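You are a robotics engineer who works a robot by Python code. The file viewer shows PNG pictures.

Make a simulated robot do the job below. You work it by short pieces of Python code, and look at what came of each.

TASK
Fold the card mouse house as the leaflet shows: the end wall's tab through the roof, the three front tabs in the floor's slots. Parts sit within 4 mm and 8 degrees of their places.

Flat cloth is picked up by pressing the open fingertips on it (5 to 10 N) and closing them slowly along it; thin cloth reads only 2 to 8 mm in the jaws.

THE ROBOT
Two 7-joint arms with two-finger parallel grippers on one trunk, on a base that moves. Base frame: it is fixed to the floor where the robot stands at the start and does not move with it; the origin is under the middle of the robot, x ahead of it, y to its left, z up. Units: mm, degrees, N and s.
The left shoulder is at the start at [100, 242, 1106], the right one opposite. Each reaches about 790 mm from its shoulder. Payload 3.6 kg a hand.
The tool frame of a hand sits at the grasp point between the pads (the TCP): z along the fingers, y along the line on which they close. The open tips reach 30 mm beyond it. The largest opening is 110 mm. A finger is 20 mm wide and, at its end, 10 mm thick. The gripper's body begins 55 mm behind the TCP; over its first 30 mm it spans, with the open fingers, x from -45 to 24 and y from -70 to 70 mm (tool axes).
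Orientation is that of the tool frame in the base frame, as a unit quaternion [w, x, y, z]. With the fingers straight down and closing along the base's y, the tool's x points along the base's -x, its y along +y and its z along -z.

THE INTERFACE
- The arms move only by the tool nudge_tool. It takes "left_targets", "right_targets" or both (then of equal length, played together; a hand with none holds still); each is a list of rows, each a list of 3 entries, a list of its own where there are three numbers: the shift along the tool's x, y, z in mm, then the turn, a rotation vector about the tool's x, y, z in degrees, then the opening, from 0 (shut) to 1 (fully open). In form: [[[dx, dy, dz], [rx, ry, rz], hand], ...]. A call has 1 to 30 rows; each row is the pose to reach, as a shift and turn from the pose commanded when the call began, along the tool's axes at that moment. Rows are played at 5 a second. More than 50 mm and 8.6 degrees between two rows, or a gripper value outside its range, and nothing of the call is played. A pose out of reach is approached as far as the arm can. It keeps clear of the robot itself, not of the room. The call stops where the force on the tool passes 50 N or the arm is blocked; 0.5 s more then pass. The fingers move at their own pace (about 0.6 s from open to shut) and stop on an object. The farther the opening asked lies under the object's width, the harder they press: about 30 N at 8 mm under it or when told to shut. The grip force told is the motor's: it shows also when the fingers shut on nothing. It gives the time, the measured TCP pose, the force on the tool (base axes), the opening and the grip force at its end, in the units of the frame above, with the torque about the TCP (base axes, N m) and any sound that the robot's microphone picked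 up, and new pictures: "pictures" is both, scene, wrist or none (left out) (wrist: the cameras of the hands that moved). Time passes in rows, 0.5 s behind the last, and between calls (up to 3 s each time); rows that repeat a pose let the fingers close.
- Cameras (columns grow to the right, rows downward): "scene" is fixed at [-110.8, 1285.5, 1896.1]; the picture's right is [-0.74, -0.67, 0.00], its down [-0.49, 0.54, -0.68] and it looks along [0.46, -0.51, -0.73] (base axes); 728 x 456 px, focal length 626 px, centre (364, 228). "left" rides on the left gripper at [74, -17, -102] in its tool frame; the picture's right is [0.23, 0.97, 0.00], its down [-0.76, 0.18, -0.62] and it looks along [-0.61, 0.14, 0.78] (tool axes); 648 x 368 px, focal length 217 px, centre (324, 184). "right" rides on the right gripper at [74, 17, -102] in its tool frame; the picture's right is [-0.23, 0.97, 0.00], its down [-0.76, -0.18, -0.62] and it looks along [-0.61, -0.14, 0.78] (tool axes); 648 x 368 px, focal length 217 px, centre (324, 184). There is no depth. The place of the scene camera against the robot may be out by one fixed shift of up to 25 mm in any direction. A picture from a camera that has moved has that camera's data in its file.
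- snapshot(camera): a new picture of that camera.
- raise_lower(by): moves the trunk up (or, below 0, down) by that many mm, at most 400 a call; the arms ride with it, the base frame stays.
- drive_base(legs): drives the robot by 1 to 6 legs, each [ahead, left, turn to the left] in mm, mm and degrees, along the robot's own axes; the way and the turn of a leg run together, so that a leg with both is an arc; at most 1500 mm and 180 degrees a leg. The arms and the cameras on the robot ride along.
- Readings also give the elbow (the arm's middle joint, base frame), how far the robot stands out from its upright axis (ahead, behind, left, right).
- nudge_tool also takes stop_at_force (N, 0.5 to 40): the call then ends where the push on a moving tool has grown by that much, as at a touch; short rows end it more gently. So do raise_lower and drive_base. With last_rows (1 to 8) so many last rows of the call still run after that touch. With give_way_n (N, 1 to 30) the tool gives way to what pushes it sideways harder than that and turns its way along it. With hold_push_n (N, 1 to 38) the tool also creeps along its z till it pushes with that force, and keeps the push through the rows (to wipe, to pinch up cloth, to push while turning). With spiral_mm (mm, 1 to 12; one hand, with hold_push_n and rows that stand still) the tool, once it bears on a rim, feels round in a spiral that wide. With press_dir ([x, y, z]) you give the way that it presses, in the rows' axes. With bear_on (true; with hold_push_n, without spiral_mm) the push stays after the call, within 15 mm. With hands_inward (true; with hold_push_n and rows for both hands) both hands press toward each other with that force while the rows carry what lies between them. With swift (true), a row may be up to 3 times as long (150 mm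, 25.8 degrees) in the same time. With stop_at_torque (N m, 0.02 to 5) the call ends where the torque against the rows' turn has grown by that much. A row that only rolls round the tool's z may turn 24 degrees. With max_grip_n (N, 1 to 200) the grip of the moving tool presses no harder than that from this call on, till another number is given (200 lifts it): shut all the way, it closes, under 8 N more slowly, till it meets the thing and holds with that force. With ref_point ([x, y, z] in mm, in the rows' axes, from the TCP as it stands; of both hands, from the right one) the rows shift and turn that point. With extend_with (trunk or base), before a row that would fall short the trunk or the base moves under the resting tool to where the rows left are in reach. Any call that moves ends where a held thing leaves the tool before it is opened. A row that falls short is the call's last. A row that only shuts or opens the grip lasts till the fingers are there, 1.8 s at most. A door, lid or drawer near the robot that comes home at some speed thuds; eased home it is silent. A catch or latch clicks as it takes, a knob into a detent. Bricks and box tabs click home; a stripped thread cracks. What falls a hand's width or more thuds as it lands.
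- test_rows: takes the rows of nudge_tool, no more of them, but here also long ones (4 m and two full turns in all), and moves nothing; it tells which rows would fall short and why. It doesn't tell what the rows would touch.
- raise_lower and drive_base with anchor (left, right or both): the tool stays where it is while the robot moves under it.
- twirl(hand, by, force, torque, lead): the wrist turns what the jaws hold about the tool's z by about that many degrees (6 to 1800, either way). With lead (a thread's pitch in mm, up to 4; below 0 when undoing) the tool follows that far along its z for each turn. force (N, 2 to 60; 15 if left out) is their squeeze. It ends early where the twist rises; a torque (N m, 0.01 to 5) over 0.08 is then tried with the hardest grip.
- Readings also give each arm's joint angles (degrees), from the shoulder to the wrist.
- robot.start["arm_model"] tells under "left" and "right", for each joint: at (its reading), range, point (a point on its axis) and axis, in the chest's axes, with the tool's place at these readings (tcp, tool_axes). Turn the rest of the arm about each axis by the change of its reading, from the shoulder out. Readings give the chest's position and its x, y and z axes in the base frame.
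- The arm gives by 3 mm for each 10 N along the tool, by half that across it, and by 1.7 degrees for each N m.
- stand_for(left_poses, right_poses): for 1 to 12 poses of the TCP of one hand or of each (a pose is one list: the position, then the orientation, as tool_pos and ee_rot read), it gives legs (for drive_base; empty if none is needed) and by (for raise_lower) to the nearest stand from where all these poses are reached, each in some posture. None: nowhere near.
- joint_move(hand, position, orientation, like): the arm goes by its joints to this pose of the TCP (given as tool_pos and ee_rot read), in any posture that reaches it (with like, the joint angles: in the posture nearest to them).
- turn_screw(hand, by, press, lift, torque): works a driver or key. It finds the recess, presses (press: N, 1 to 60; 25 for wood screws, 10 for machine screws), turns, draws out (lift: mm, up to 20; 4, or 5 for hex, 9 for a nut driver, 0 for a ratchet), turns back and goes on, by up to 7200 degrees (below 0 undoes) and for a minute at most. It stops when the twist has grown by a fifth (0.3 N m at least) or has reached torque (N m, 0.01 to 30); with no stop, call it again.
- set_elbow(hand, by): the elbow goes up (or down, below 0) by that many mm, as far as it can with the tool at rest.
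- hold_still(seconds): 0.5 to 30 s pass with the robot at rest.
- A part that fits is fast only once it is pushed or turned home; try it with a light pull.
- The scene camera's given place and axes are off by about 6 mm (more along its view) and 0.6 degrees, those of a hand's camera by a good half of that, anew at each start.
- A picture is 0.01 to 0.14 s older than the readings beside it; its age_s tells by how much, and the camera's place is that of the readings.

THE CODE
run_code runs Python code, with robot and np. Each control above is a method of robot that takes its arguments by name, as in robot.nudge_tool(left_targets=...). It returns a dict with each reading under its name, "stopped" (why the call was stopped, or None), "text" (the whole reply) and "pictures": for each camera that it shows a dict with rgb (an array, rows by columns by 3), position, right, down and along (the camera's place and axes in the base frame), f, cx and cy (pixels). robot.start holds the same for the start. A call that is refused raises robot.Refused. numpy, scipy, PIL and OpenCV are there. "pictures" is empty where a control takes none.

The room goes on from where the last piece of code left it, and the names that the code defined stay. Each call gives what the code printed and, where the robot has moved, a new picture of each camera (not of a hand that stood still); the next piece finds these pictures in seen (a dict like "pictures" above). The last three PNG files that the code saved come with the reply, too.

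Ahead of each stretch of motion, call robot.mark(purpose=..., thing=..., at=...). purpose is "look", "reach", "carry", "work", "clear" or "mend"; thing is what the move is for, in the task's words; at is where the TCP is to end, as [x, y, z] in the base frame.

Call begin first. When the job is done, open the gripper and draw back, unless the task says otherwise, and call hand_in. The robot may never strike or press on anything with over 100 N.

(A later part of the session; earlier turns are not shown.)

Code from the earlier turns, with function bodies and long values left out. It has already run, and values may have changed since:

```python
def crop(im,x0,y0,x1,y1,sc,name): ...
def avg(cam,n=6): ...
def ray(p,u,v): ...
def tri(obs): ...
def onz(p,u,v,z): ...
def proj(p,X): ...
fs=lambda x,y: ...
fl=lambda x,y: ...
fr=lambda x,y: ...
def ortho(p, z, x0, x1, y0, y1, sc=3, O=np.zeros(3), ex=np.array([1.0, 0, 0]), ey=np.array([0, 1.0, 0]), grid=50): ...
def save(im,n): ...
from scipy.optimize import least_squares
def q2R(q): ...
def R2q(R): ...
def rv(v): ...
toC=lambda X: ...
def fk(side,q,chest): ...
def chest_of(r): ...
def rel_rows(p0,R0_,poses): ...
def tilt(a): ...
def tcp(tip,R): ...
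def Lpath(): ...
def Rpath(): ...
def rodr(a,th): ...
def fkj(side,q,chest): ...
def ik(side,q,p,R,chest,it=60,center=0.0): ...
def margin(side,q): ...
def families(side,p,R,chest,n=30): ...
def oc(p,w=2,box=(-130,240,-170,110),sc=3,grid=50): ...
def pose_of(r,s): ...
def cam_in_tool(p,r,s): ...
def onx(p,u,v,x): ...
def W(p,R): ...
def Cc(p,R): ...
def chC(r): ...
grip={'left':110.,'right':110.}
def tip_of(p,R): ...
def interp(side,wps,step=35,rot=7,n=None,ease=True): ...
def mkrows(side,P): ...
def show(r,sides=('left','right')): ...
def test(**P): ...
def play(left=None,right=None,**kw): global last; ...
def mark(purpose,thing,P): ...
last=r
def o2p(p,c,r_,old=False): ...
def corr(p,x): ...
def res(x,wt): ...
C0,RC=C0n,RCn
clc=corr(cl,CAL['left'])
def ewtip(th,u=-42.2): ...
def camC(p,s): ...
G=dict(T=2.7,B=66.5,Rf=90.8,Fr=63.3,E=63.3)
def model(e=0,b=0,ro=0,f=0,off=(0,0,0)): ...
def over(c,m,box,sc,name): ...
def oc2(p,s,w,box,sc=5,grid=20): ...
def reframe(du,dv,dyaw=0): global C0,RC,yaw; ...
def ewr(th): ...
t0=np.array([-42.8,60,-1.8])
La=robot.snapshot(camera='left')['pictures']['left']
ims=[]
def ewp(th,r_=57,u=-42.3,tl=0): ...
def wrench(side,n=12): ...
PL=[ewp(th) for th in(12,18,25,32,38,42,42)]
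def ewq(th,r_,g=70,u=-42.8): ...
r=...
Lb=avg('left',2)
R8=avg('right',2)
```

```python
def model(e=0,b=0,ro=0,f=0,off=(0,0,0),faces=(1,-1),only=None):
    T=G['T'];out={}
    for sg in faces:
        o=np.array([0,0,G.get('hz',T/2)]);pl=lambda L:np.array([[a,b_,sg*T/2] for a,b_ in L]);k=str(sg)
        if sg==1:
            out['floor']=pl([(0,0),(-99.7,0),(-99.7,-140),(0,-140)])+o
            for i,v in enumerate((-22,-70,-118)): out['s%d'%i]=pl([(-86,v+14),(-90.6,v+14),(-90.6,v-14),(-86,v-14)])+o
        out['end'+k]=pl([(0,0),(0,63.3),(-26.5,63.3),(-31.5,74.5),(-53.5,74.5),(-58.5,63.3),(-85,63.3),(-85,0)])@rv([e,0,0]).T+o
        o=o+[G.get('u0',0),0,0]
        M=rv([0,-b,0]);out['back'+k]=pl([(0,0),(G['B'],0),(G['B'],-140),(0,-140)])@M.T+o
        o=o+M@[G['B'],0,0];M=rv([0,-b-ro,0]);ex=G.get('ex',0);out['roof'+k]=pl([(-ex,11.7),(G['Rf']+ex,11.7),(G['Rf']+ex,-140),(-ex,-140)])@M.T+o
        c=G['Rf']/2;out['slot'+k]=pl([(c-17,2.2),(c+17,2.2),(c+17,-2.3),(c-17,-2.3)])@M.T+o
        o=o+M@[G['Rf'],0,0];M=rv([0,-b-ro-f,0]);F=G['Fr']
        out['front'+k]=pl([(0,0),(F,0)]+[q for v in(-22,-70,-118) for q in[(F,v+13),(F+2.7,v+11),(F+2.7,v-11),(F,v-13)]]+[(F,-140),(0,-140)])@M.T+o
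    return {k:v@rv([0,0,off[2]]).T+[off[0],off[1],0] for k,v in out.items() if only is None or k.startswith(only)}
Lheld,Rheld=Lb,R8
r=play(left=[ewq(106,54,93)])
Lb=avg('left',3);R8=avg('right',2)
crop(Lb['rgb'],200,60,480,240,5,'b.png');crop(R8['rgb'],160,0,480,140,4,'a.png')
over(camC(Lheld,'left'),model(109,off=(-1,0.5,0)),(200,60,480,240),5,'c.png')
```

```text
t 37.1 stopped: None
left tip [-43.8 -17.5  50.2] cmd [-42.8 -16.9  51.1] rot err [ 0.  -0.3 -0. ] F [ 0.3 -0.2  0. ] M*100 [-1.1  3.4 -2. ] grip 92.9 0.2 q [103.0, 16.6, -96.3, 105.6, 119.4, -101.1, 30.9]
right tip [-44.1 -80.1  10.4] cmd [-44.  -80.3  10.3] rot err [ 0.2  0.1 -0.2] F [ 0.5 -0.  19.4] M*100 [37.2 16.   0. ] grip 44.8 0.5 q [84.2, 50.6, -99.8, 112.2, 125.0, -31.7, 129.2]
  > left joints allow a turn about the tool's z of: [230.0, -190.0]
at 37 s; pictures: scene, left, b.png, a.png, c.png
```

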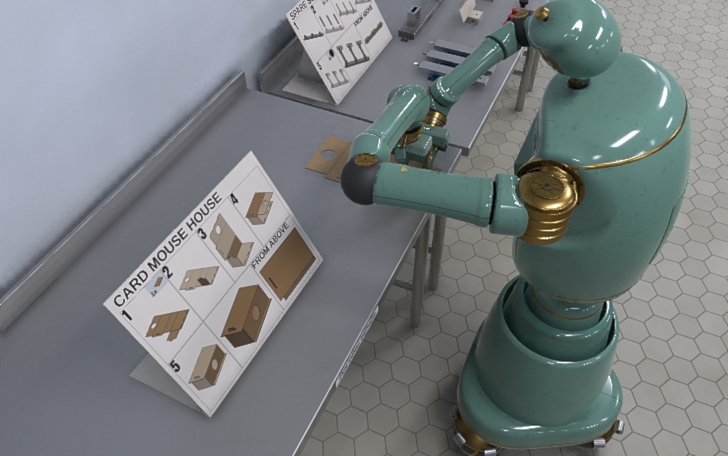

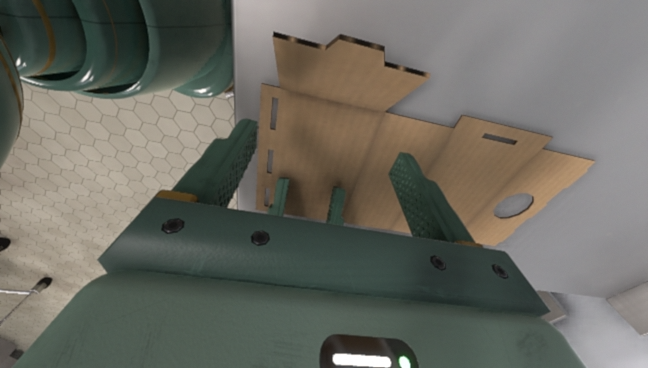

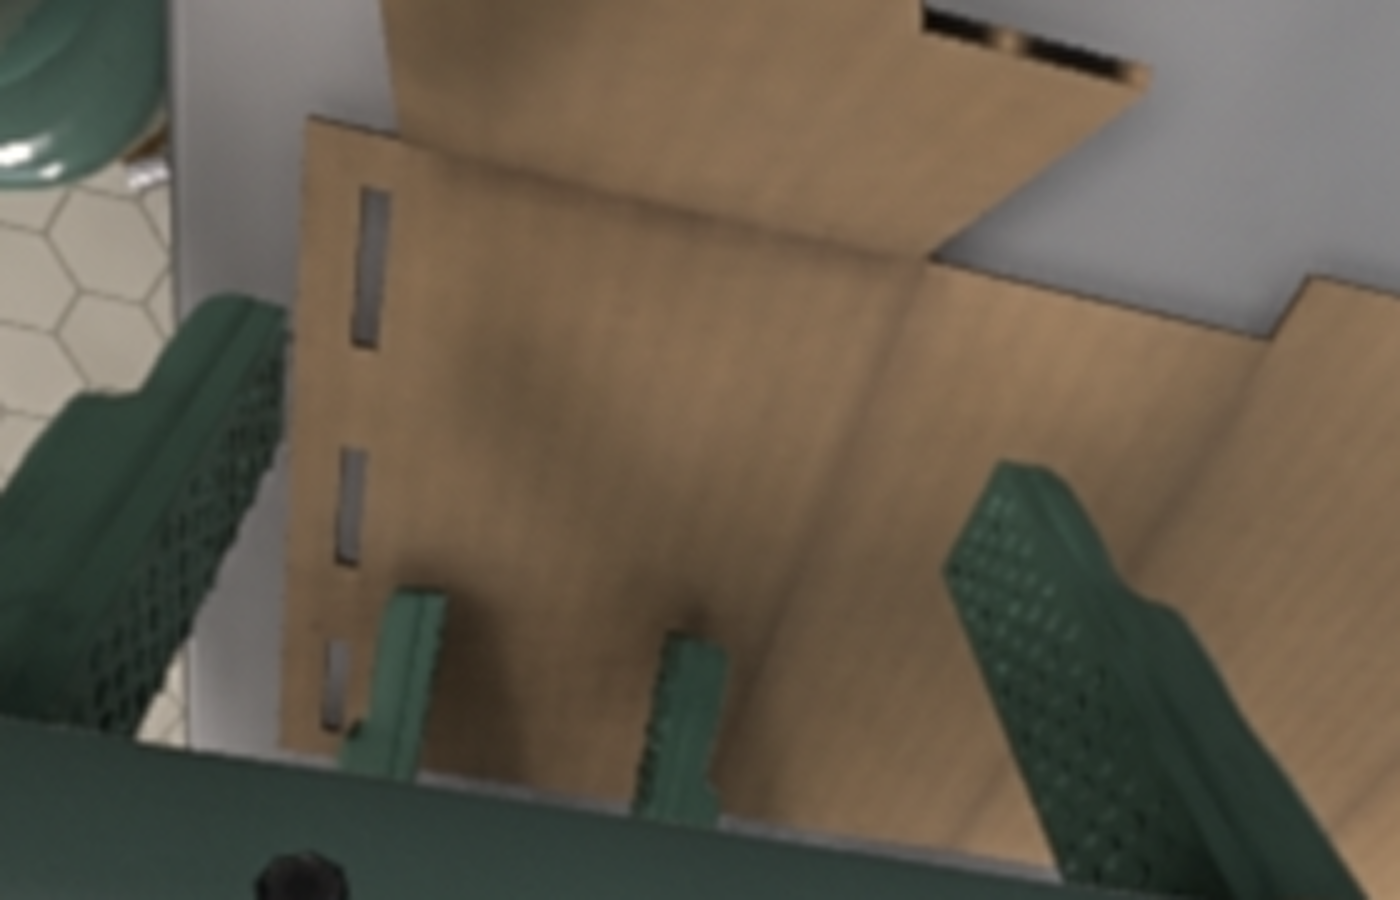

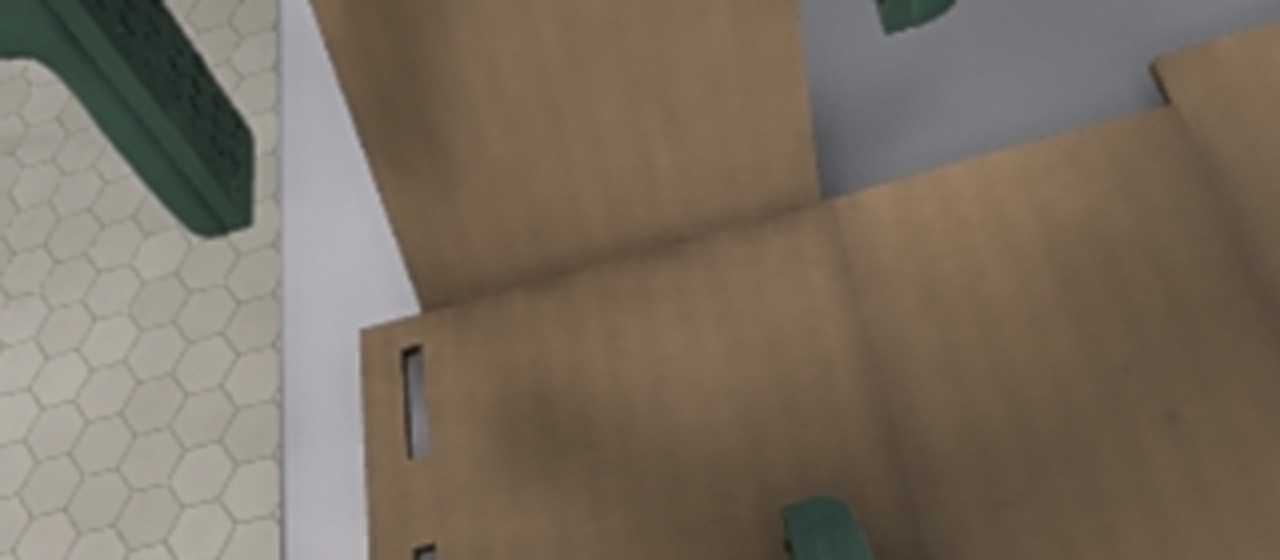

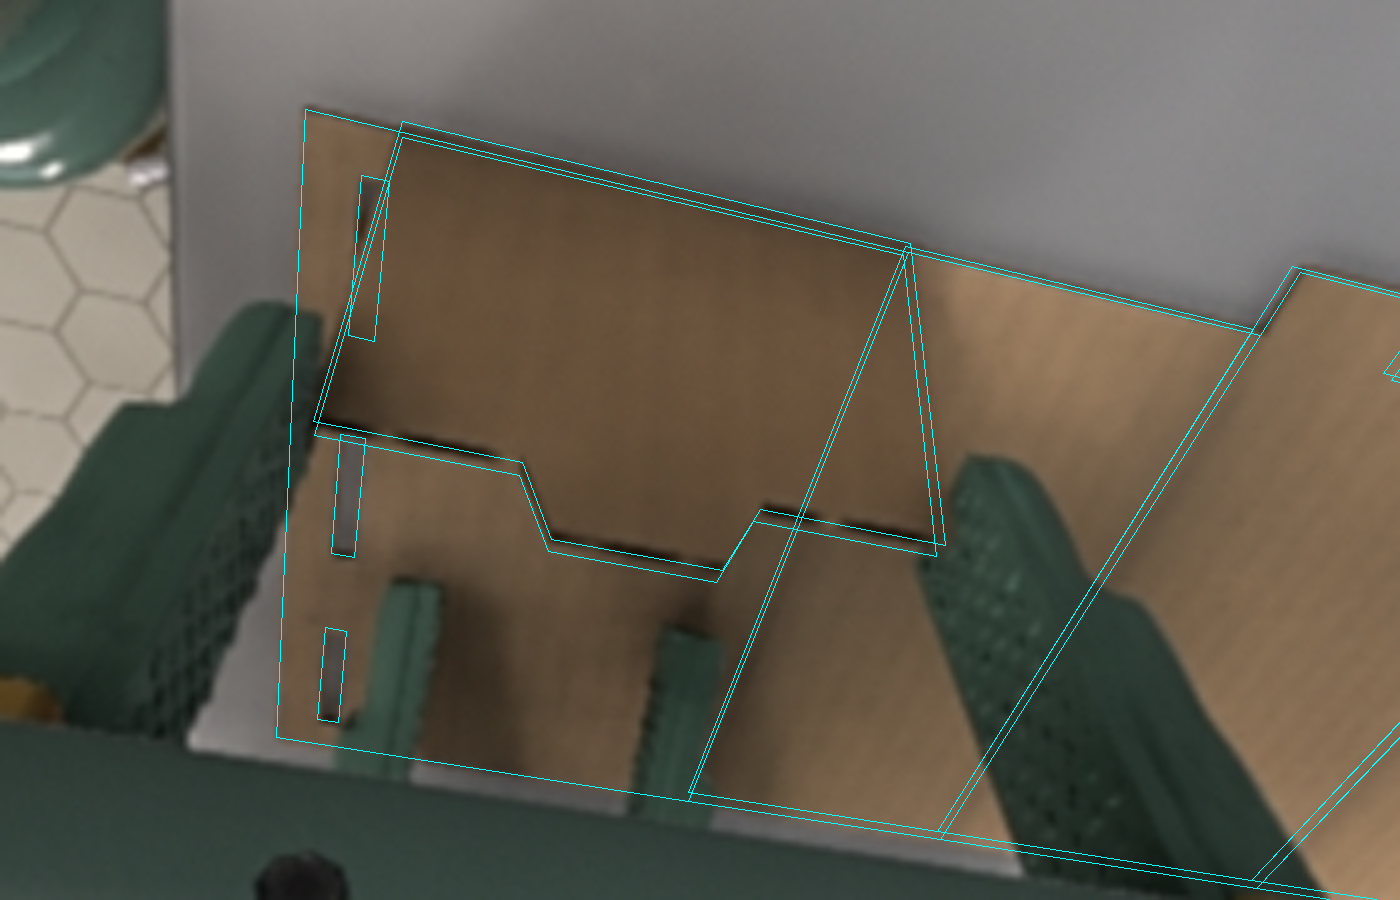

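```python
Lc=avg('left',3)
def fit_e(c,uvs,idx,face='1',off=(-1,0.5,0)):
    o=least_squares(lambda x:(proj(c,model(x[0],off=off)['end'+face][idx])-np.array(uvs)).ravel(),[70.]);return o.x[0],o.fun
e,fun=fit_e(camC(Lb,'left'),[(273,35),(428,77.5)],[6,1]);print(e,fun)
over(camC(Lc,'left'),model(e,off=(-1,0.5,0)),(230,10,480,140),5,'a.png')
print(np.abs(Lc['rgb'].astype(int)-Lb['rgb'])[20:110,260:440].mean())
```

```text
50.71125882671356 [ 2.3  0.6  1.4 -0. ]
4.160884773662551
at 37 s; pictures: a.png
```

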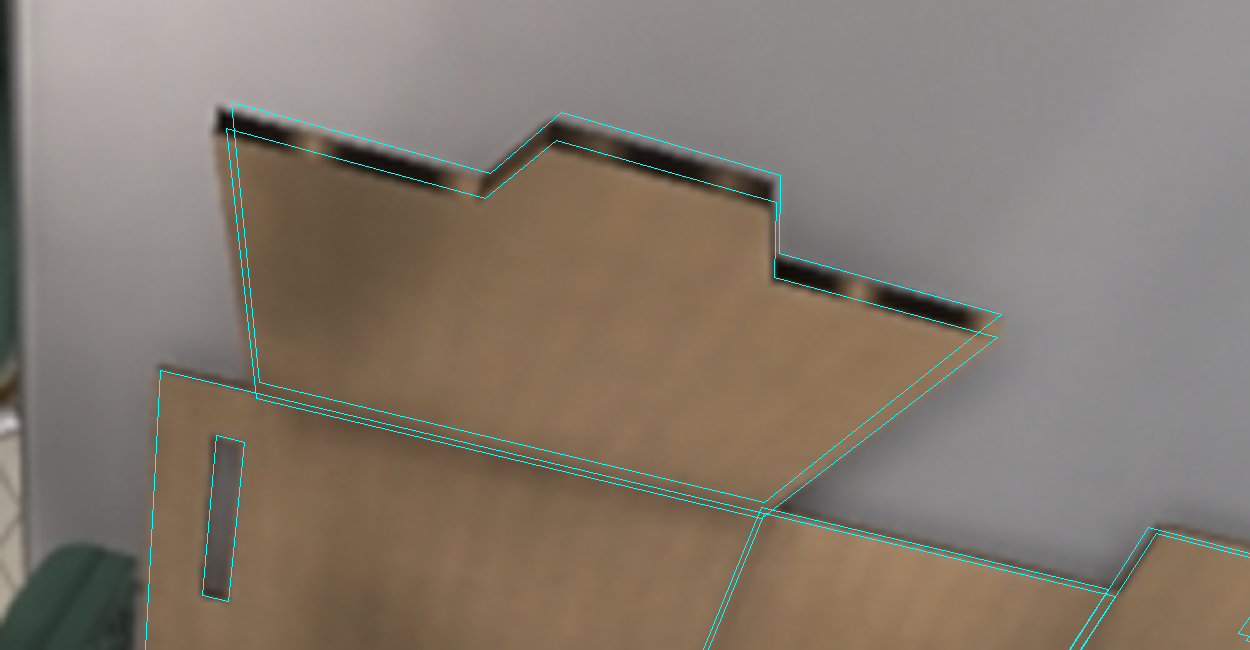

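```python
reframe(-1.2,0.3)
def ewpush(th,r_=52,al=15,g=50,u=-42.5):
    a=np.radians(th);R=tilt(al)
    return (np.array([u,r_*np.cos(a)+1.35*np.sin(a),1.5+r_*np.sin(a)-1.35*np.cos(a)])+10*R[:,0],R,g)
PL=interp('left',[([-42.5,20,50],tilt(7),95),([-42.5,57,39],tilt(15),93)],n=4)
PL+=[(PL[-1][0],tilt(15),50)]
mark('reach','end wall',PL)
r=play(left=PL,max_grip_n=15)
PL=[ewpush(th) for th in(48,62,78,94,110,124,134,140)]
mark('work','end wall',PL)
if test(left=PL):
    r=play(left=PL,pictures='wrist');Lheld=r['pictures']['left']
    r=play(left=[ewpush(th) for th in(132,118,102,86,72,62)])
    Lb=avg('left',3)
    over(camC(Lheld,'left'),model(140),(200,40,480,240),4,'a.png')
    over(camC(Lb,'left'),model(80),(200,90,480,240),5,'b.png')
```

```text
t 40.2 stopped: None
left tip [-43.4  58.   39.2] cmd [-42.5  57.   39. ] rot err [-0.1 -0.1  0.2] F [-0.6  1.  -0.8] M*100 [ 3.7  2.  -1. ] grip 50.1 0.0 q [91.2, 41.1, -86.7, 119.1, 109.6, -90.0, 14.6]
right tip [-42.9 -80.4  10.4] cmd [-42.8 -80.6  10.3] rot err [ 0.2  0.1 -0.2] F [-0.1 -0.9 20.3] M*100 [37.7  7.5 -1. ] grip 44.8 0.1 q [84.3, 50.6, -99.9, 112.3, 125.0, -31.7, 129.3]
  > left joints allow a turn about the tool's z of: [220.0, -190.0]
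every row is in reach
t 42.2 stopped: None
left tip [-41.6 -30.9  33.7] cmd [-42.5 -29.3  33.4] rot err [-0.1 -0.1  0.2] F [0.8 0.9 0.8] M*100 [ 4.1 -0.2 -2. ] grip 50.1 0.0 q [92.2, 25.0, -88.9, 110.9, 106.9, -89.6, 22.7]
right tip [-42.8 -80.2  10.4] cmd [-42.8 -80.6  10.3] rot err [ 0.2  0.1 -0.2] F [-0.2  0.6 20.1] M*100 [37.9 11.6 -2. ] grip 44.8 0.0 q [84.3, 50.6, -99.9, 112.3, 125.0, -31.6, 129.3]
  > left joints allow a turn about the tool's z of: [200.0, -200.0]
t 43.9 stopped: None
left tip [-44.4  34.5  44.1] cmd [-42.5  35.3  44.2] rot err [-0.1 -0.1  0.2] F [-0.  -0.5  0.9] M*100 [ 1.9 -0.6 -2. ] grip 50.1 0.0 q [92.6, 36.9, -87.4, 117.6, 109.8, -90.1, 17.4]
right tip [-42.9 -80.4  10.4] cmd [-42.8 -80.6  10.3] rot err [ 0.2  0.1 -0.2] F [ 0.6  0.1 19.5] M*100 [39.2 12.3  3. ] grip 44.8 0.0 q [84.3, 50.6, -99.9, 112.3, 125.0, -31.6, 129.3]
  > left joints allow a turn about the tool's z of: [200.0, -160.0]
at 44 s; pictures: scene, left, a.png, b.png
```

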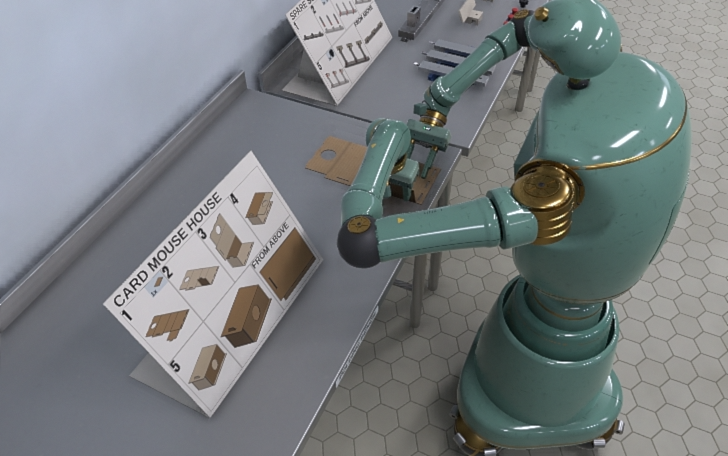

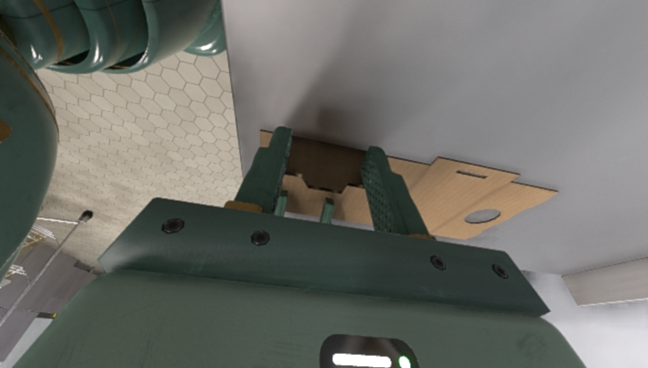

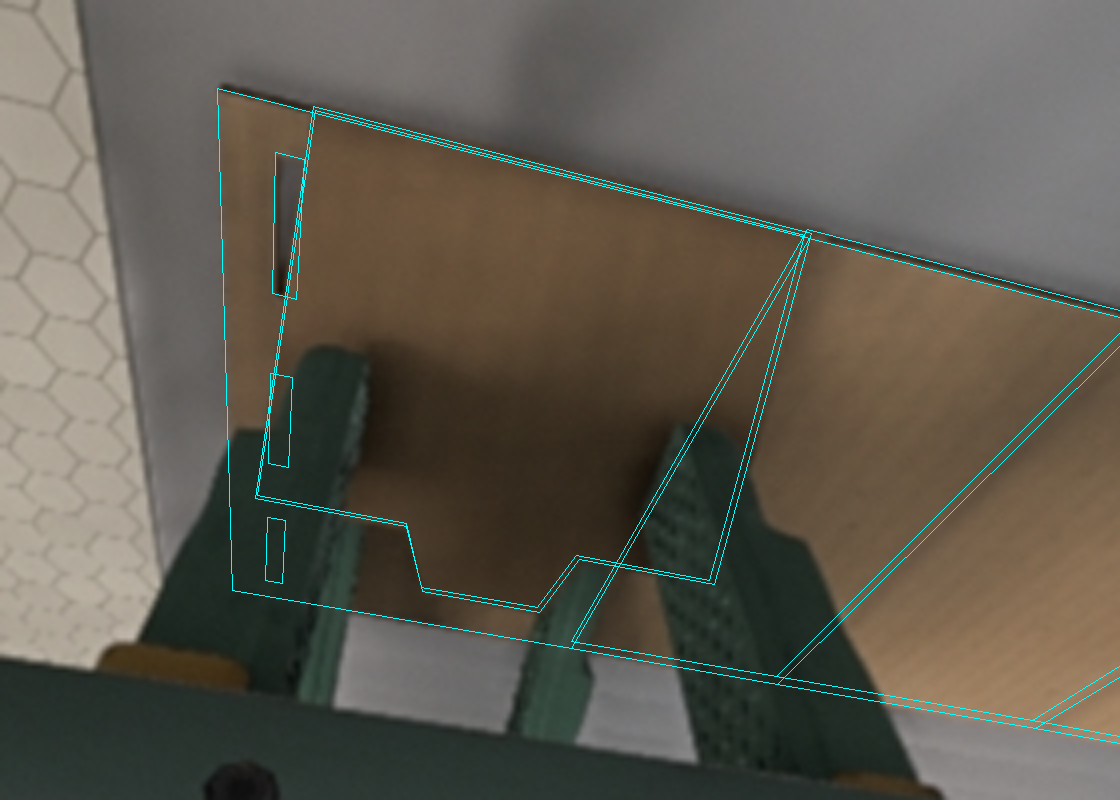

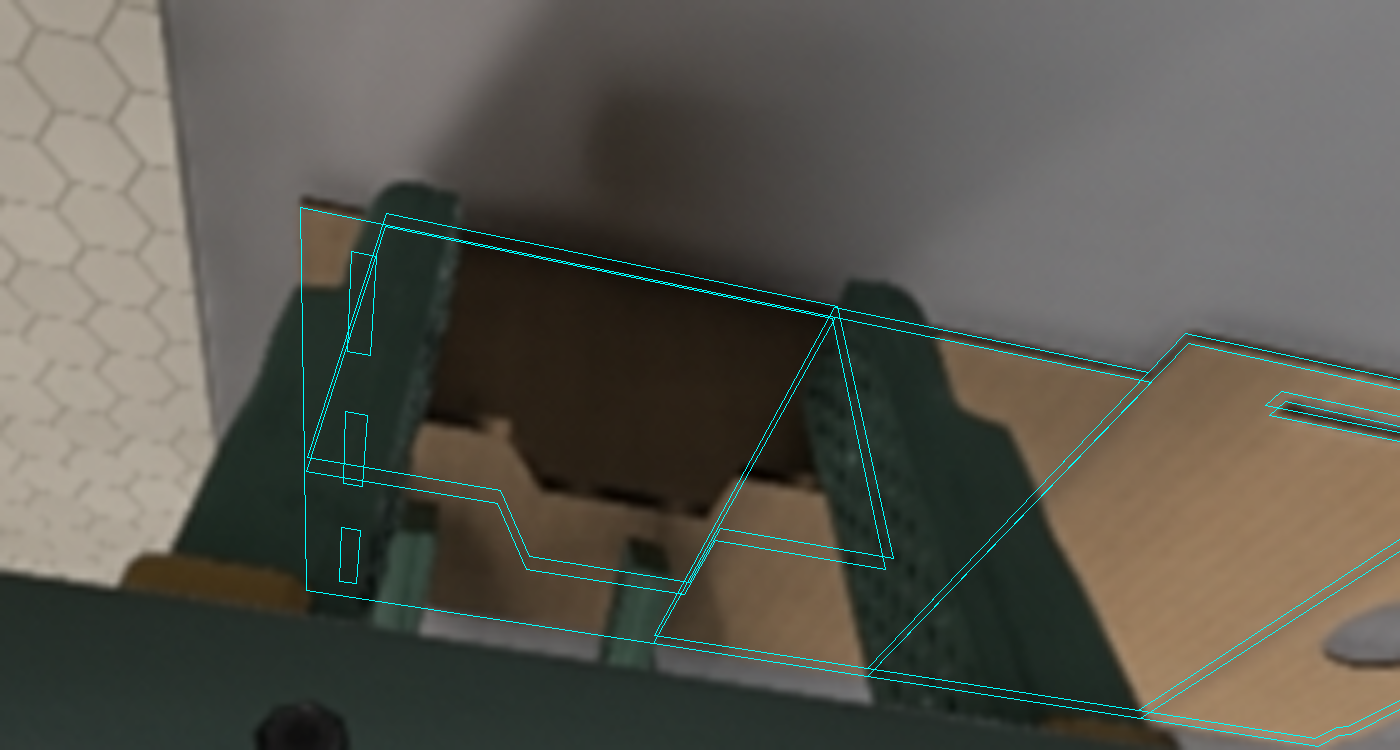

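```python
e,fun=fit_e(camC(Lb,'left'),[(200+541/5,90+490/5),(200+707/5,90+518/5)],[4,3],off=(0,0.5,0));print(e,fun)
over(camC(Lb,'left'),model(e,off=(0,.5,0)),(240,110,420,220),8,'b.png')
R8=avg('right',2);over(camC(R8,'right'),model(e),(160,0,480,140),4,'a.png')
# finger's inner side at the wall's top edge
a=np.radians(e);edge=np.array([0,63.3*np.cos(a)+1.35*np.sin(a)+.5,1.5+63.3*np.sin(a)-1.35*np.cos(a)])
p,R=Cc(*pose_of(last,'left'));print(R.T@(edge-p))
```

```text
69.35591024676344 [0.9 0.2 1.2 0.4]
[-14.4  44.4  17.3]
at 44 s; pictures: b.png, a.png
```

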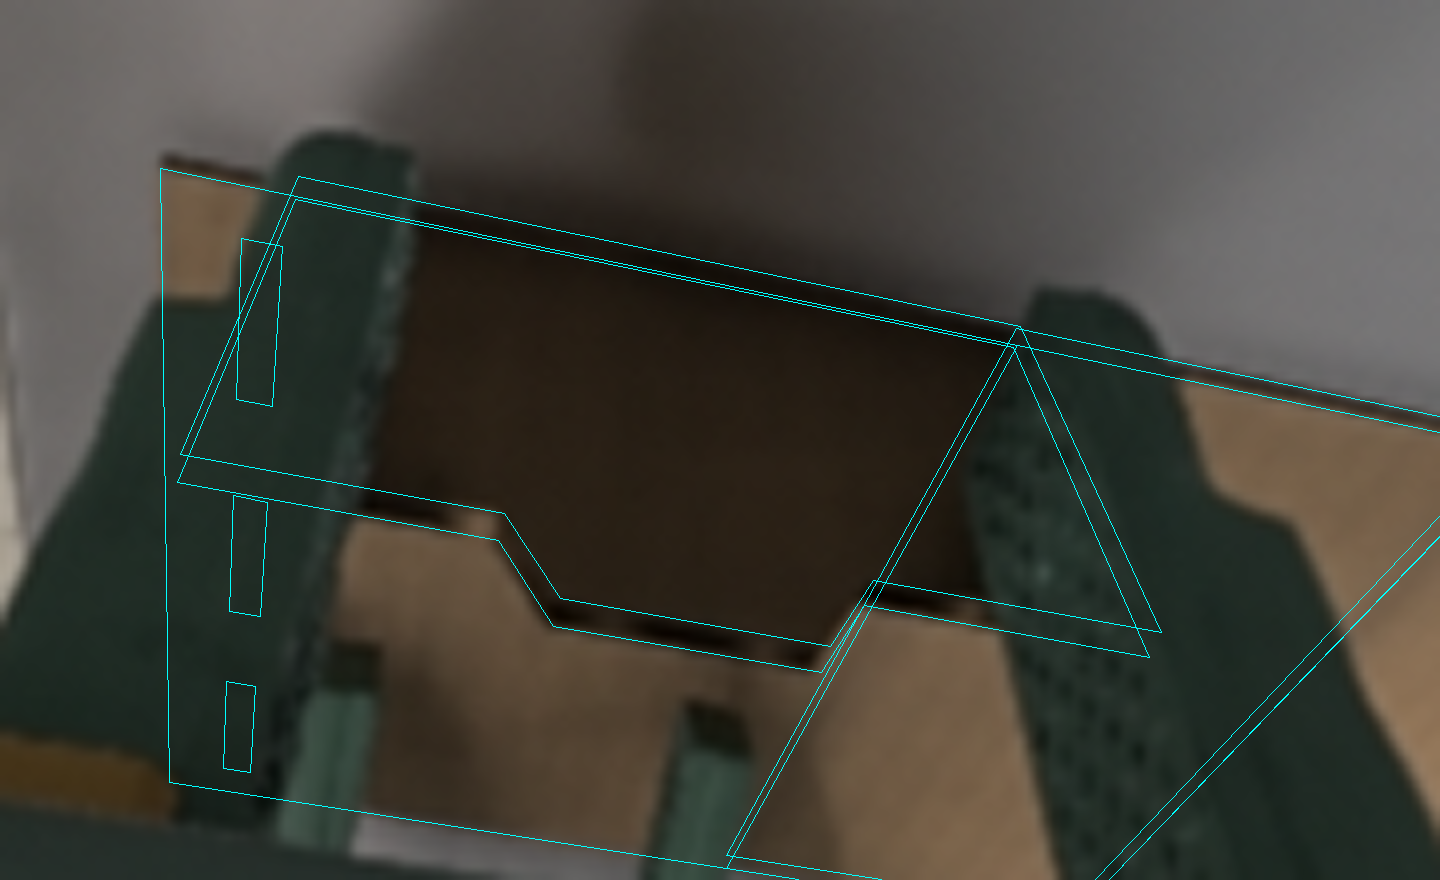

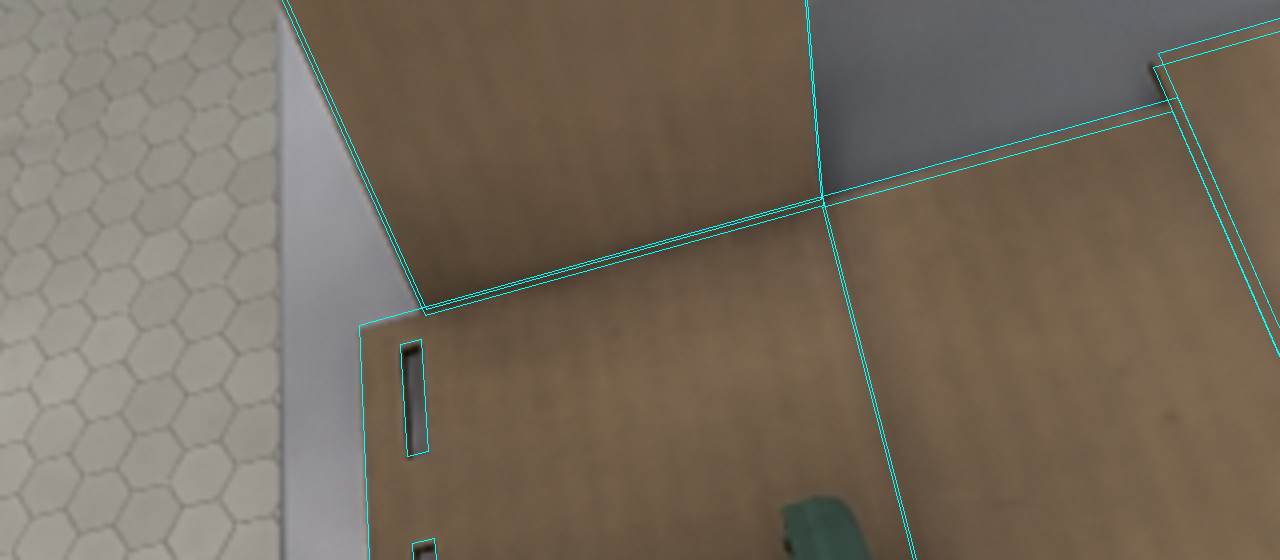

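```python
alf=lambda th:float(np.interp(th,[90,165],[15,3]))
PL=[ewpush(th,al=alf(th)) for th in(72,90,110,130,146,154)]
mark('work','end wall',[ewpush(173,al=3)])
r=play(left=PL)
r=play(left=[ewpush(th,al=alf(th)) for th in(159,164,169,173)],stop_at_force=5,pictures='wrist');Lheld=r['pictures']['left'];Rheld=avg('right',1)
r=play(left=[ewpush(th,al=alf(th)) for th in(160,142,122,102,86,76)])
Lb=avg('left',3)
over(camC(Rheld,'right'),model(173),(200,30,420,180),6,'a.png')
over(camC(Lb,'left'),model(89),(240,100,420,220),8,'b.png')
```

```text
t 45.4 stopped: None
left tip [-42.8 -37.7  24.6] cmd [-42.5 -36.2  24.7] rot err [ 0.1 -0.1  0.2] F [0.6 1.4 0.8] M*100 [-3.  4.  0.] grip 49.8 0.0 q [97.3, 16.3, -95.0, 104.6, 112.3, -96.5, 28.8]
right tip [-42.8 -80.4  10.4] cmd [-42.8 -80.6  10.3] rot err [ 0.2  0.1 -0.2] F [-0.1  0.3 19.9] M*100 [40.1 12.   0. ] grip 44.8 0.1 q [84.3, 50.6, -99.9, 112.3, 125.0, -31.6, 129.3]
  > left joints allow a turn about the tool's z of: [230.0, -190.0]
t 46.5 stopped: None
left tip [-43.3 -41.5   9.3] cmd [-42.5 -41.5   8.7] rot err [-0.3 -0.   0.1] F [0.8 2.7 5.3] M*100 [1.4 4.8 1. ] grip 50.3 0.1 q [96.1, 14.3, -96.3, 102.5, 111.0, -96.5, 28.9]
right tip [-42.9 -80.4  10.4] cmd [-42.8 -80.6  10.3] rot err [ 0.2  0.1 -0.2] F [ 0.8  0.1 18.8] M*100 [33.4 14.  -3. ] grip 44.8 0.0 q [84.3, 50.6, -99.9, 112.3, 125.0, -31.7, 129.3]
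  > left joints allow a turn about the tool's z of: [210.0, -190.0]
t 48.1 stopped: None
left tip [-43.6  23.3  48.4] cmd [-42.5  23.5  49. ] rot err [-0.2  0.   0.1] F [-0.3  0.3 -0.8] M*100 [-3.2 -0.1  0. ] grip 50.3 0.0 q [93.0, 34.7, -86.9, 116.6, 110.7, -91.2, 18.9]
right tip [-42.9 -80.4  10.4] cmd [-42.8 -80.6  10.3] rot err [ 0.2  0.1 -0.2] F [-0.6  0.3 20.1] M*100 [38.3  9.4  4. ] grip 44.8 0.0 q [84.3, 50.6, -99.9, 112.2, 125.0, -31.7, 129.2]
  > left joints allow a turn about the tool's z of: [200.0, -160.0]
at 48 s; pictures: scene, left, a.png, b.png
```

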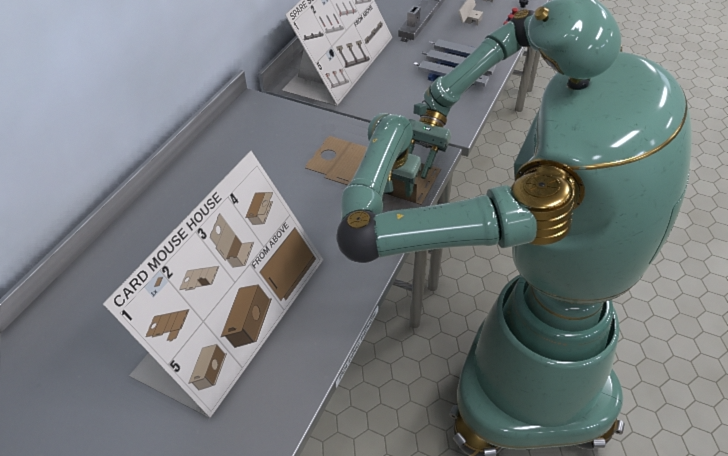

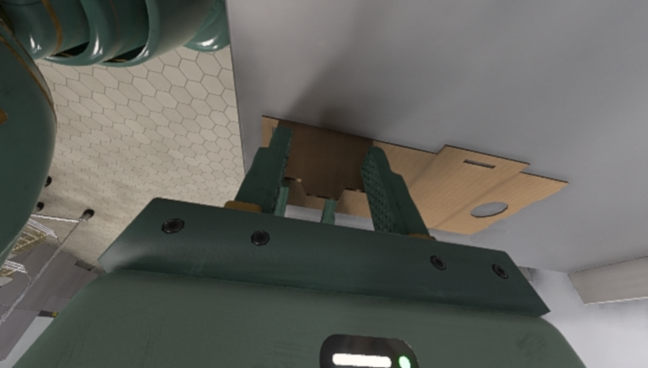

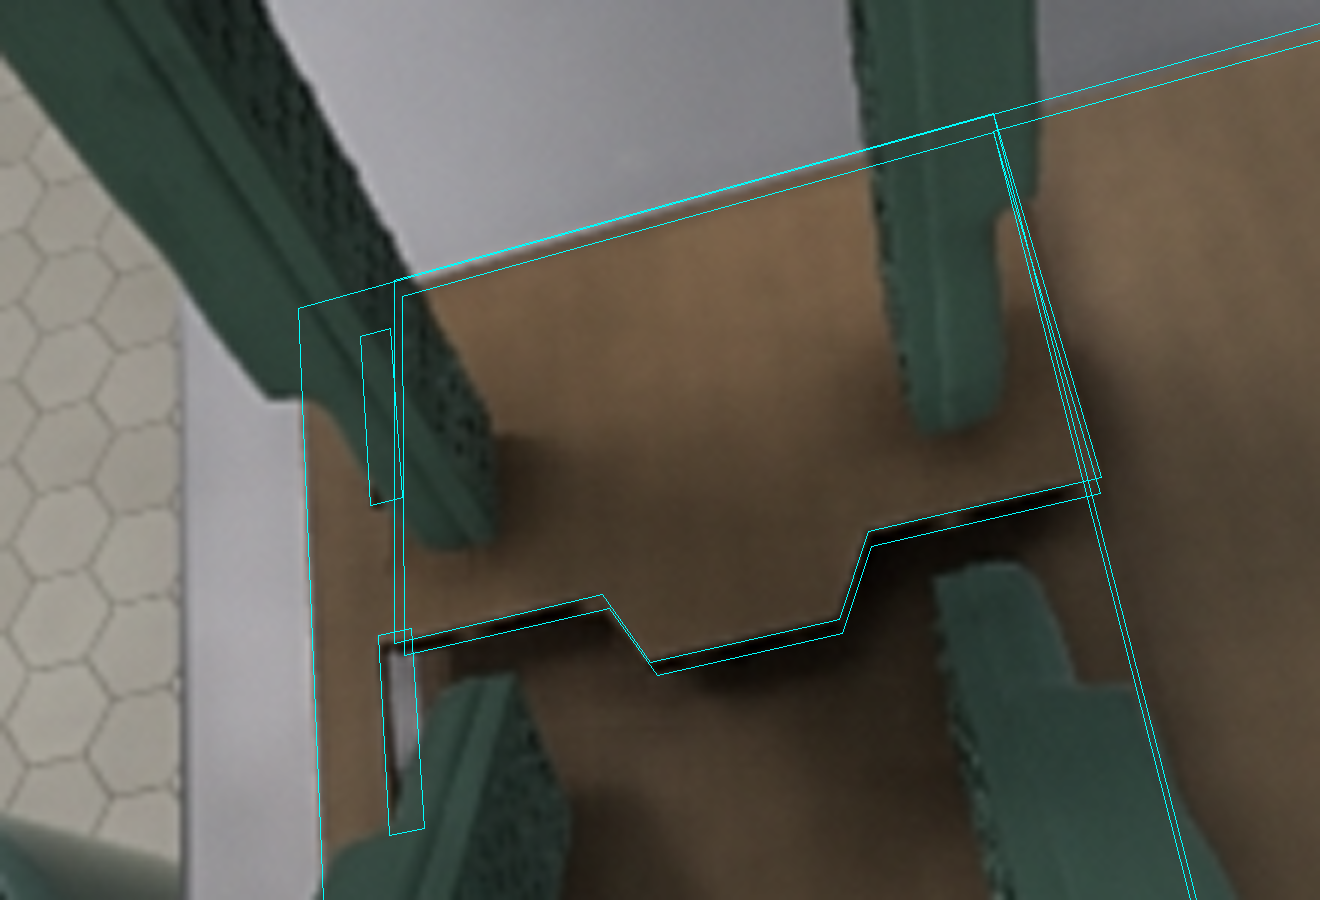

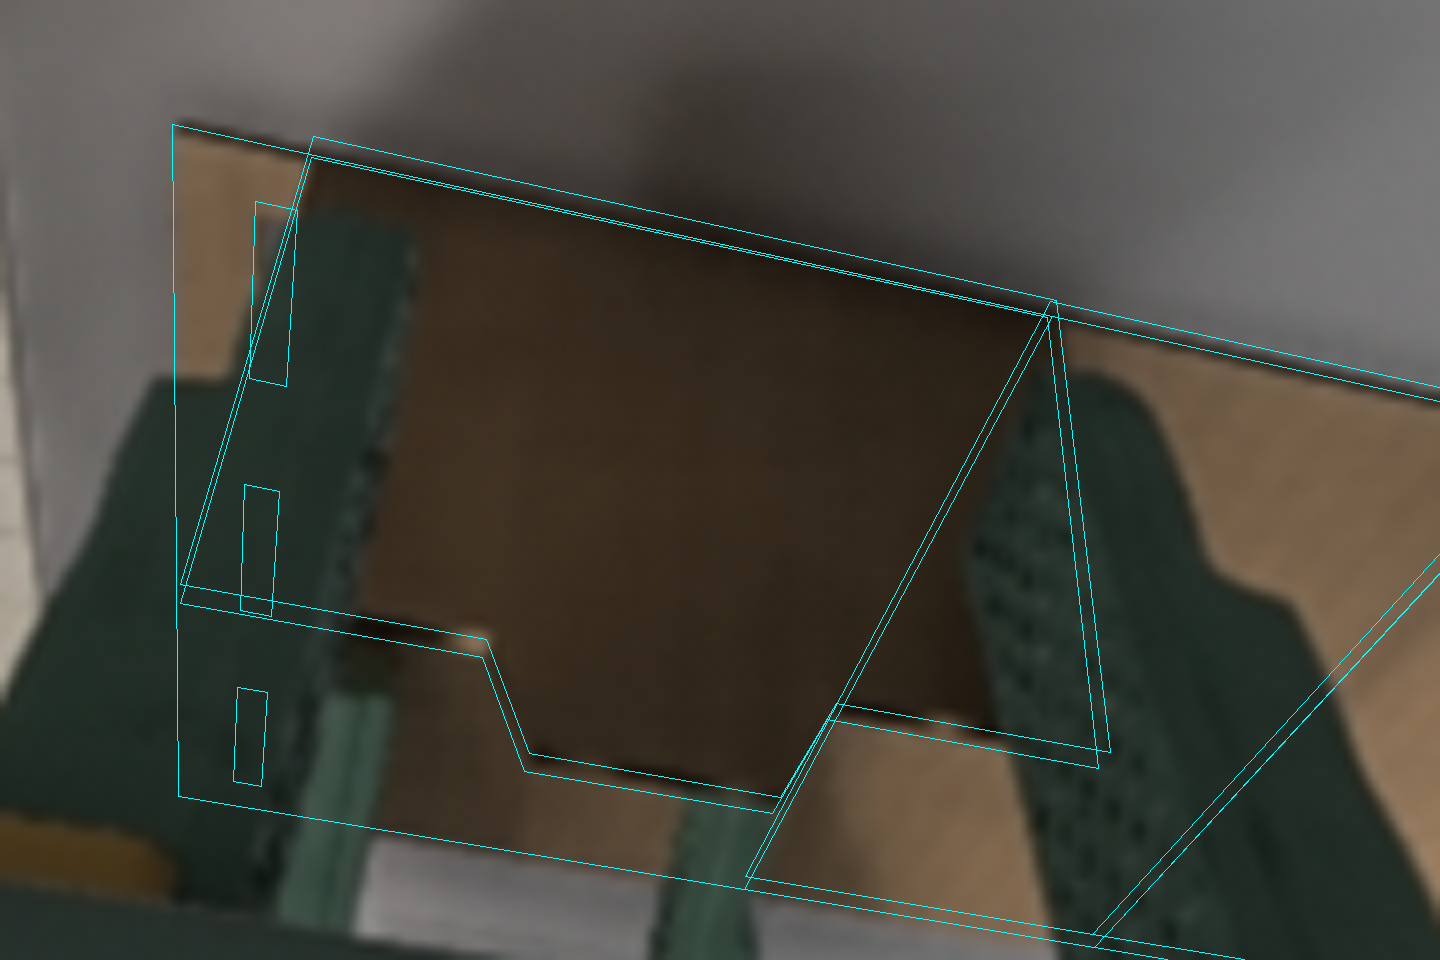

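```python
save(oc2(Lb,'left',2.7,(-110,235,-60,30),4),'a.png')
def roofpose(b,ro,al,vp=9.7,xd=-1.0,d=2.0,g=75,u0=0.5,B=67.0,half=45.3):
    o=np.array([u0,0,1.5])+rv([0,-b,0])@[B,0,0];M=rv([0,-b-ro,0]);R=M@tilt(al)
    return (o+M@[half,vp,0]+R@[-xd,0,d],R,g)
ch=chC(last)
def sched(tab,n=15):
    out=[]
    for t in np.linspace(0,tab[-1][0],n):
        out.append((min(t,90),max(t-90,0),np.interp(t,*zip(*tab))))
    return out
pre=[(np.array([10,30,45.]),tilt(8),100),(np.array([112,12,20.]),tilt(0),100)]
for tab in([(0,0),(50,45),(100,90),(175,120)],[(0,0),(50,70),(90,110),(175,120)],[(0,0),(55,30),(100,50),(140,90),(175,115)]):
    P=pre+[roofpose(*s) for s in sched(tab)]
    q=np.array(last['left_joint angles']);print(tab)
    for t,R,g in P:
        q,e,PP=ik('left',q,tcp(t,R),R,ch,14,0.1);print(q,round(e,1),round(margin('left',q)),PP[3],PP[5])
    test(left=P)
```

```text
[(0, 0), (50, 45), (100, 90), (175, 120)]
[ 95.9  28.4 -88.6 102.3 115.6 -98.   14. ] 0.0 42 [-95.9 329.9 269.4] [ 10.   60.6 262.9]
[  94.5   10.1  -88.1   65.3  115.4 -105.2   -1.1] 0.0 33 [-73.8 233.1 259.4] [112.   11.9 240. ]
[  91.5    9.3  -86.8   63.6  112.  -104.2   -2.5] 0.0 32 [-76.1 228.6 244. ] [112.8  10.6 219.5]
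[ 88.7  22.2 -82.2  86.1  97.3 -90.3  -0.5] 0.0 45 [-90.7 297.9 234.2] [ 63.9  53.1 234.4]
[ 82.7  32.2 -77.1 102.1  81.3 -76.5  -3.4] 0.0 42 [-117.8  349.4  213.6] [ 17.3  94.  231.2]
[ 74.3  40.3 -72.1 112.6  66.1 -60.3 -11.6] 0.0 31 [-152.7  388.   189.4] [-20.4 131.6 213.3]
[ 66.1  46.6 -68.6 117.7  54.8 -40.2 -25.6] 0.0 26 [-187.8  415.9  172.5] [-44.9 164.5 186.2]
[ 64.6  51.9 -72.8 117.7  51.8 -15.9 -46.5] 0.0 26 [-207.6  436.1  178.1] [-54.4 191.4 156.8]
[ 82.5  54.5 -98.6 114.3  47.3  14.3 -63.4] 0.0 30 [-191.1  445.   228.6] [-50.2 211.4 131.4]
[  88.4   53.  -107.9  109.3   26.    33.1  -63.5] 0.0 35 [-180.4  440.1  242.9] [-36.2 223.7 115.6]
[  90.    50.  -108.7  102.2    6.6   47.1  -64.3] 0.0 38 [-167.4  428.8  245.6] [ -6.5 227.7 113.4]
[  88.3   49.7 -105.2  100.9   -4.2   50.3  -69. ] 0.0 42 [-167.4  427.5  240.6] [  1.5 226.8 118.1]
[  87.8   49.7 -102.5  100.9  -14.1   51.4  -73.2] 0.0 43 [-167.3  427.2  240. ] [  6.2 224.2 127.9]
[  88.3   50.1 -100.8  102.5  -23.6   50.3  -76. ] 0.0 42 [-167.8  428.5  242.8] [  5.7 220.  141.4]
[  89.5   50.8 -100.1  105.7  -33.    46.7  -77.1] 0.0 38 [-169.2  431.3  248.5] [ -1.1 214.2 156.5]
[  91.7   51.8 -101.   110.2  -43.1   40.7  -75.4] 0.0 34 [-171.1  435.   256.7] [-14.9 206.9 170.8]
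[  95.3   52.5 -104.5  115.8  -55.7   32.4  -69.3] 0.0 28 [-171.8  438.   268.9] [-35.2 198.  181.8]
every row is in reach
[(0, 0), (50, 70), (90, 110), (175, 120)]
[ 95.9  28.4 -88.6 102.3 115.6 -98.   14. ] 0.0 42 [-95.9 329.9 269.4] [ 10.   60.6 262.9]
[  94.5   10.1  -88.1   65.3  115.4 -105.2   -1.1] 0.0 33 [-73.8 233.1 259.4] [112.   11.9 240. ]
[  91.5    9.3  -86.8   63.6  112.  -104.2   -2.5] 0.0 32 [-76.1 228.6 244. ] [112.8  10.6 219.5]
[ 85.6  25.2 -78.7  87.6  96.7 -85.   -6.1] 0.0 48 [-99.5 314.1 221.8] [ 65.2  76.1 228.5]
[ 74.9  36.3 -69.7 101.   85.2 -64.  -20.6] 0.0 43 [-140.9  370.2  187.6] [ 27.1 135.5 210.3]
[ 64.1  42.8 -62.6 104.5  90.5 -41.8 -52.1] 0.0 40 [-181.2  400.7  160.2] [  9.3 183.2 174.6]
[  50.9   40.2  -48.5   99.2  122.9  -43.2 -100.3] 0.0 41 [-211.4  392.8  117.2] [ 16.3 214.9 135. ]
[  42.4   31.9  -33.9   93.7  136.   -62.8 -118.8] 0.0 28 [-226.5  359.2   78. ] [ 28.  225.9 114. ]
[  41.3   23.7  -25.1   86.9  144.5  -86.1 -126.1] 0.0 19 [-221.   322.1   61. ] [ 48.9 226.8 105. ]
[  44.5   18.4  -22.    81.   152.2 -107.6 -128.6] 0.0 12 [-202.7  295.8   63.1] [ 71.8 217.3 110.9]
[  44.4   16.1  -18.9   83.3  150.8 -115.9 -132.4] 0.0 13 [-201.2  285.3   60.6] [ 71.  212.6 127.1]
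[  43.1   14.8  -16.3   87.9  147.2 -119.9 -137.9] 0.0 17 [-205.8  279.9   55.8] [ 61.5 210.5 143. ]
[  41.5   14.   -14.3   93.   143.1 -122.8 -144.2] 0.0 21 [-212.2  276.2   50.3] [ 48.1 208.3 157.3]
[  39.4   12.9  -12.4   98.6  138.4 -125.2 -150.9] 0.0 21 [-221.1  271.3   43.3] [ 31.2 205.9 169.3]
[  36.6   11.1  -10.1  104.5  133.  -127.8 -158.1] 0.0 14 [-233.2  263.    34.4] [ 11.2 203.4 177.9]
[  33.1    8.2   -7.5  110.3  126.9 -130.8 -166. ] 0.0 6 [-248.8  249.1   23.9] [-11.3 200.7 182.3]
[  28.9    1.    -2.3  115.8  122.  -139.6 -172. ] 4.2 0 [-269.4  213.    12.3] [-35.2 198.  181.9]
every row is in reach
[(0, 0), (55, 30), (100, 50), (140, 90), (175, 115)]
[ 95.9  28.4 -88.6 102.3 115.6 -98.   14. ] 0.0 42 [-95.9 329.9 269.4] [ 10.   60.6 262.9]
[  94.5   10.1  -88.1   65.3  115.4 -105.2   -1.1] 0.0 33 [-73.8 233.1 259.4] [112.   11.9 240. ]
[  91.5    9.3  -86.8   63.6  112.  -104.2   -2.5] 0.0 32 [-76.1 228.6 244. ] [112.8  10.6 219.5]
[ 90.7  19.7 -84.6  84.6  98.2 -94.    3.1] 0.0 43 [-85.3 284.9 242.6] [ 63.3  36.5 237. ]
[ 88.   27.9 -82.5 101.   82.4 -85.7   6.8] 0.0 43 [-101.8  327.8  233.2] [ 12.9  62.  240.8]
[ 83.   34.8 -80.4 114.   64.7 -78.3   8.3] 0.0 30 [-123.9  361.7  216.1] [-34.5  86.7 231.7]
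[ 76.1  40.7 -78.5 123.5  45.3 -69.7   6.9] 0.0 20 [-151.4  389.2  194.1] [-75.4 110.4 211.8]
[ 67.9  45.5 -77.2 129.5  24.  -59.8   4.6] 0.0 14 [-181.9  410.1  172.5] [-108.7  130.3  185. ]
[ 58.9  49.1 -75.6 132.1   0.5 -48.2   3.2] 0.0 12 [-214.2  425.4  152.9] [-133.8  147.3  153.8]
[ 48.4  51.4 -71.5 131.4 -26.6 -34.8   5.2] 0.0 13 [-248.3  434.8  133.6] [-149.4  163.   120.5]
[ 34.6  49.6 -59.3 126.5 -63.1 -17.5  16.1] 0.0 17 [-285.7  429.7  104.1] [-144.6  177.3   88.9]
[  54.    54.7  -79.5  118.1 -118.7  -26.8   73.2] 0.0 26 [-243.6  446.4  154.3] [-109.   203.5   72.2]
[  72.8   54.4  -97.9  111.1 -133.9  -39.1   88.3] 0.0 30 [-205.9  444.7  197.7] [-70.9 220.5  73.8]
[  87.7   51.8 -111.2  106.9 -142.8  -45.2   91.9] 0.0 21 [-177.5  436.2  237.8] [-38.7 227.5  92.9]
[  98.7   49.2 -121.1  106.7 -147.5  -44.7   86.3] 0.0 16 [-160.4  427.5  272.9] [-24.7 225.9 115.5]
[ 108.9   46.4 -130.2  109.5 -150.3  -38.7   76.3] 0.0 14 [-149.3  417.9  309.8] [-24.3 218.9 140.6]
[ 118.2   42.9 -138.1  114.7 -150.1  -27.5   61.8] 0.0 9 [-142.6  405.6  347. ] [-36.5 206.8 165.1]
every row is in reach
at 48 s; pictures: scene, a.png
```

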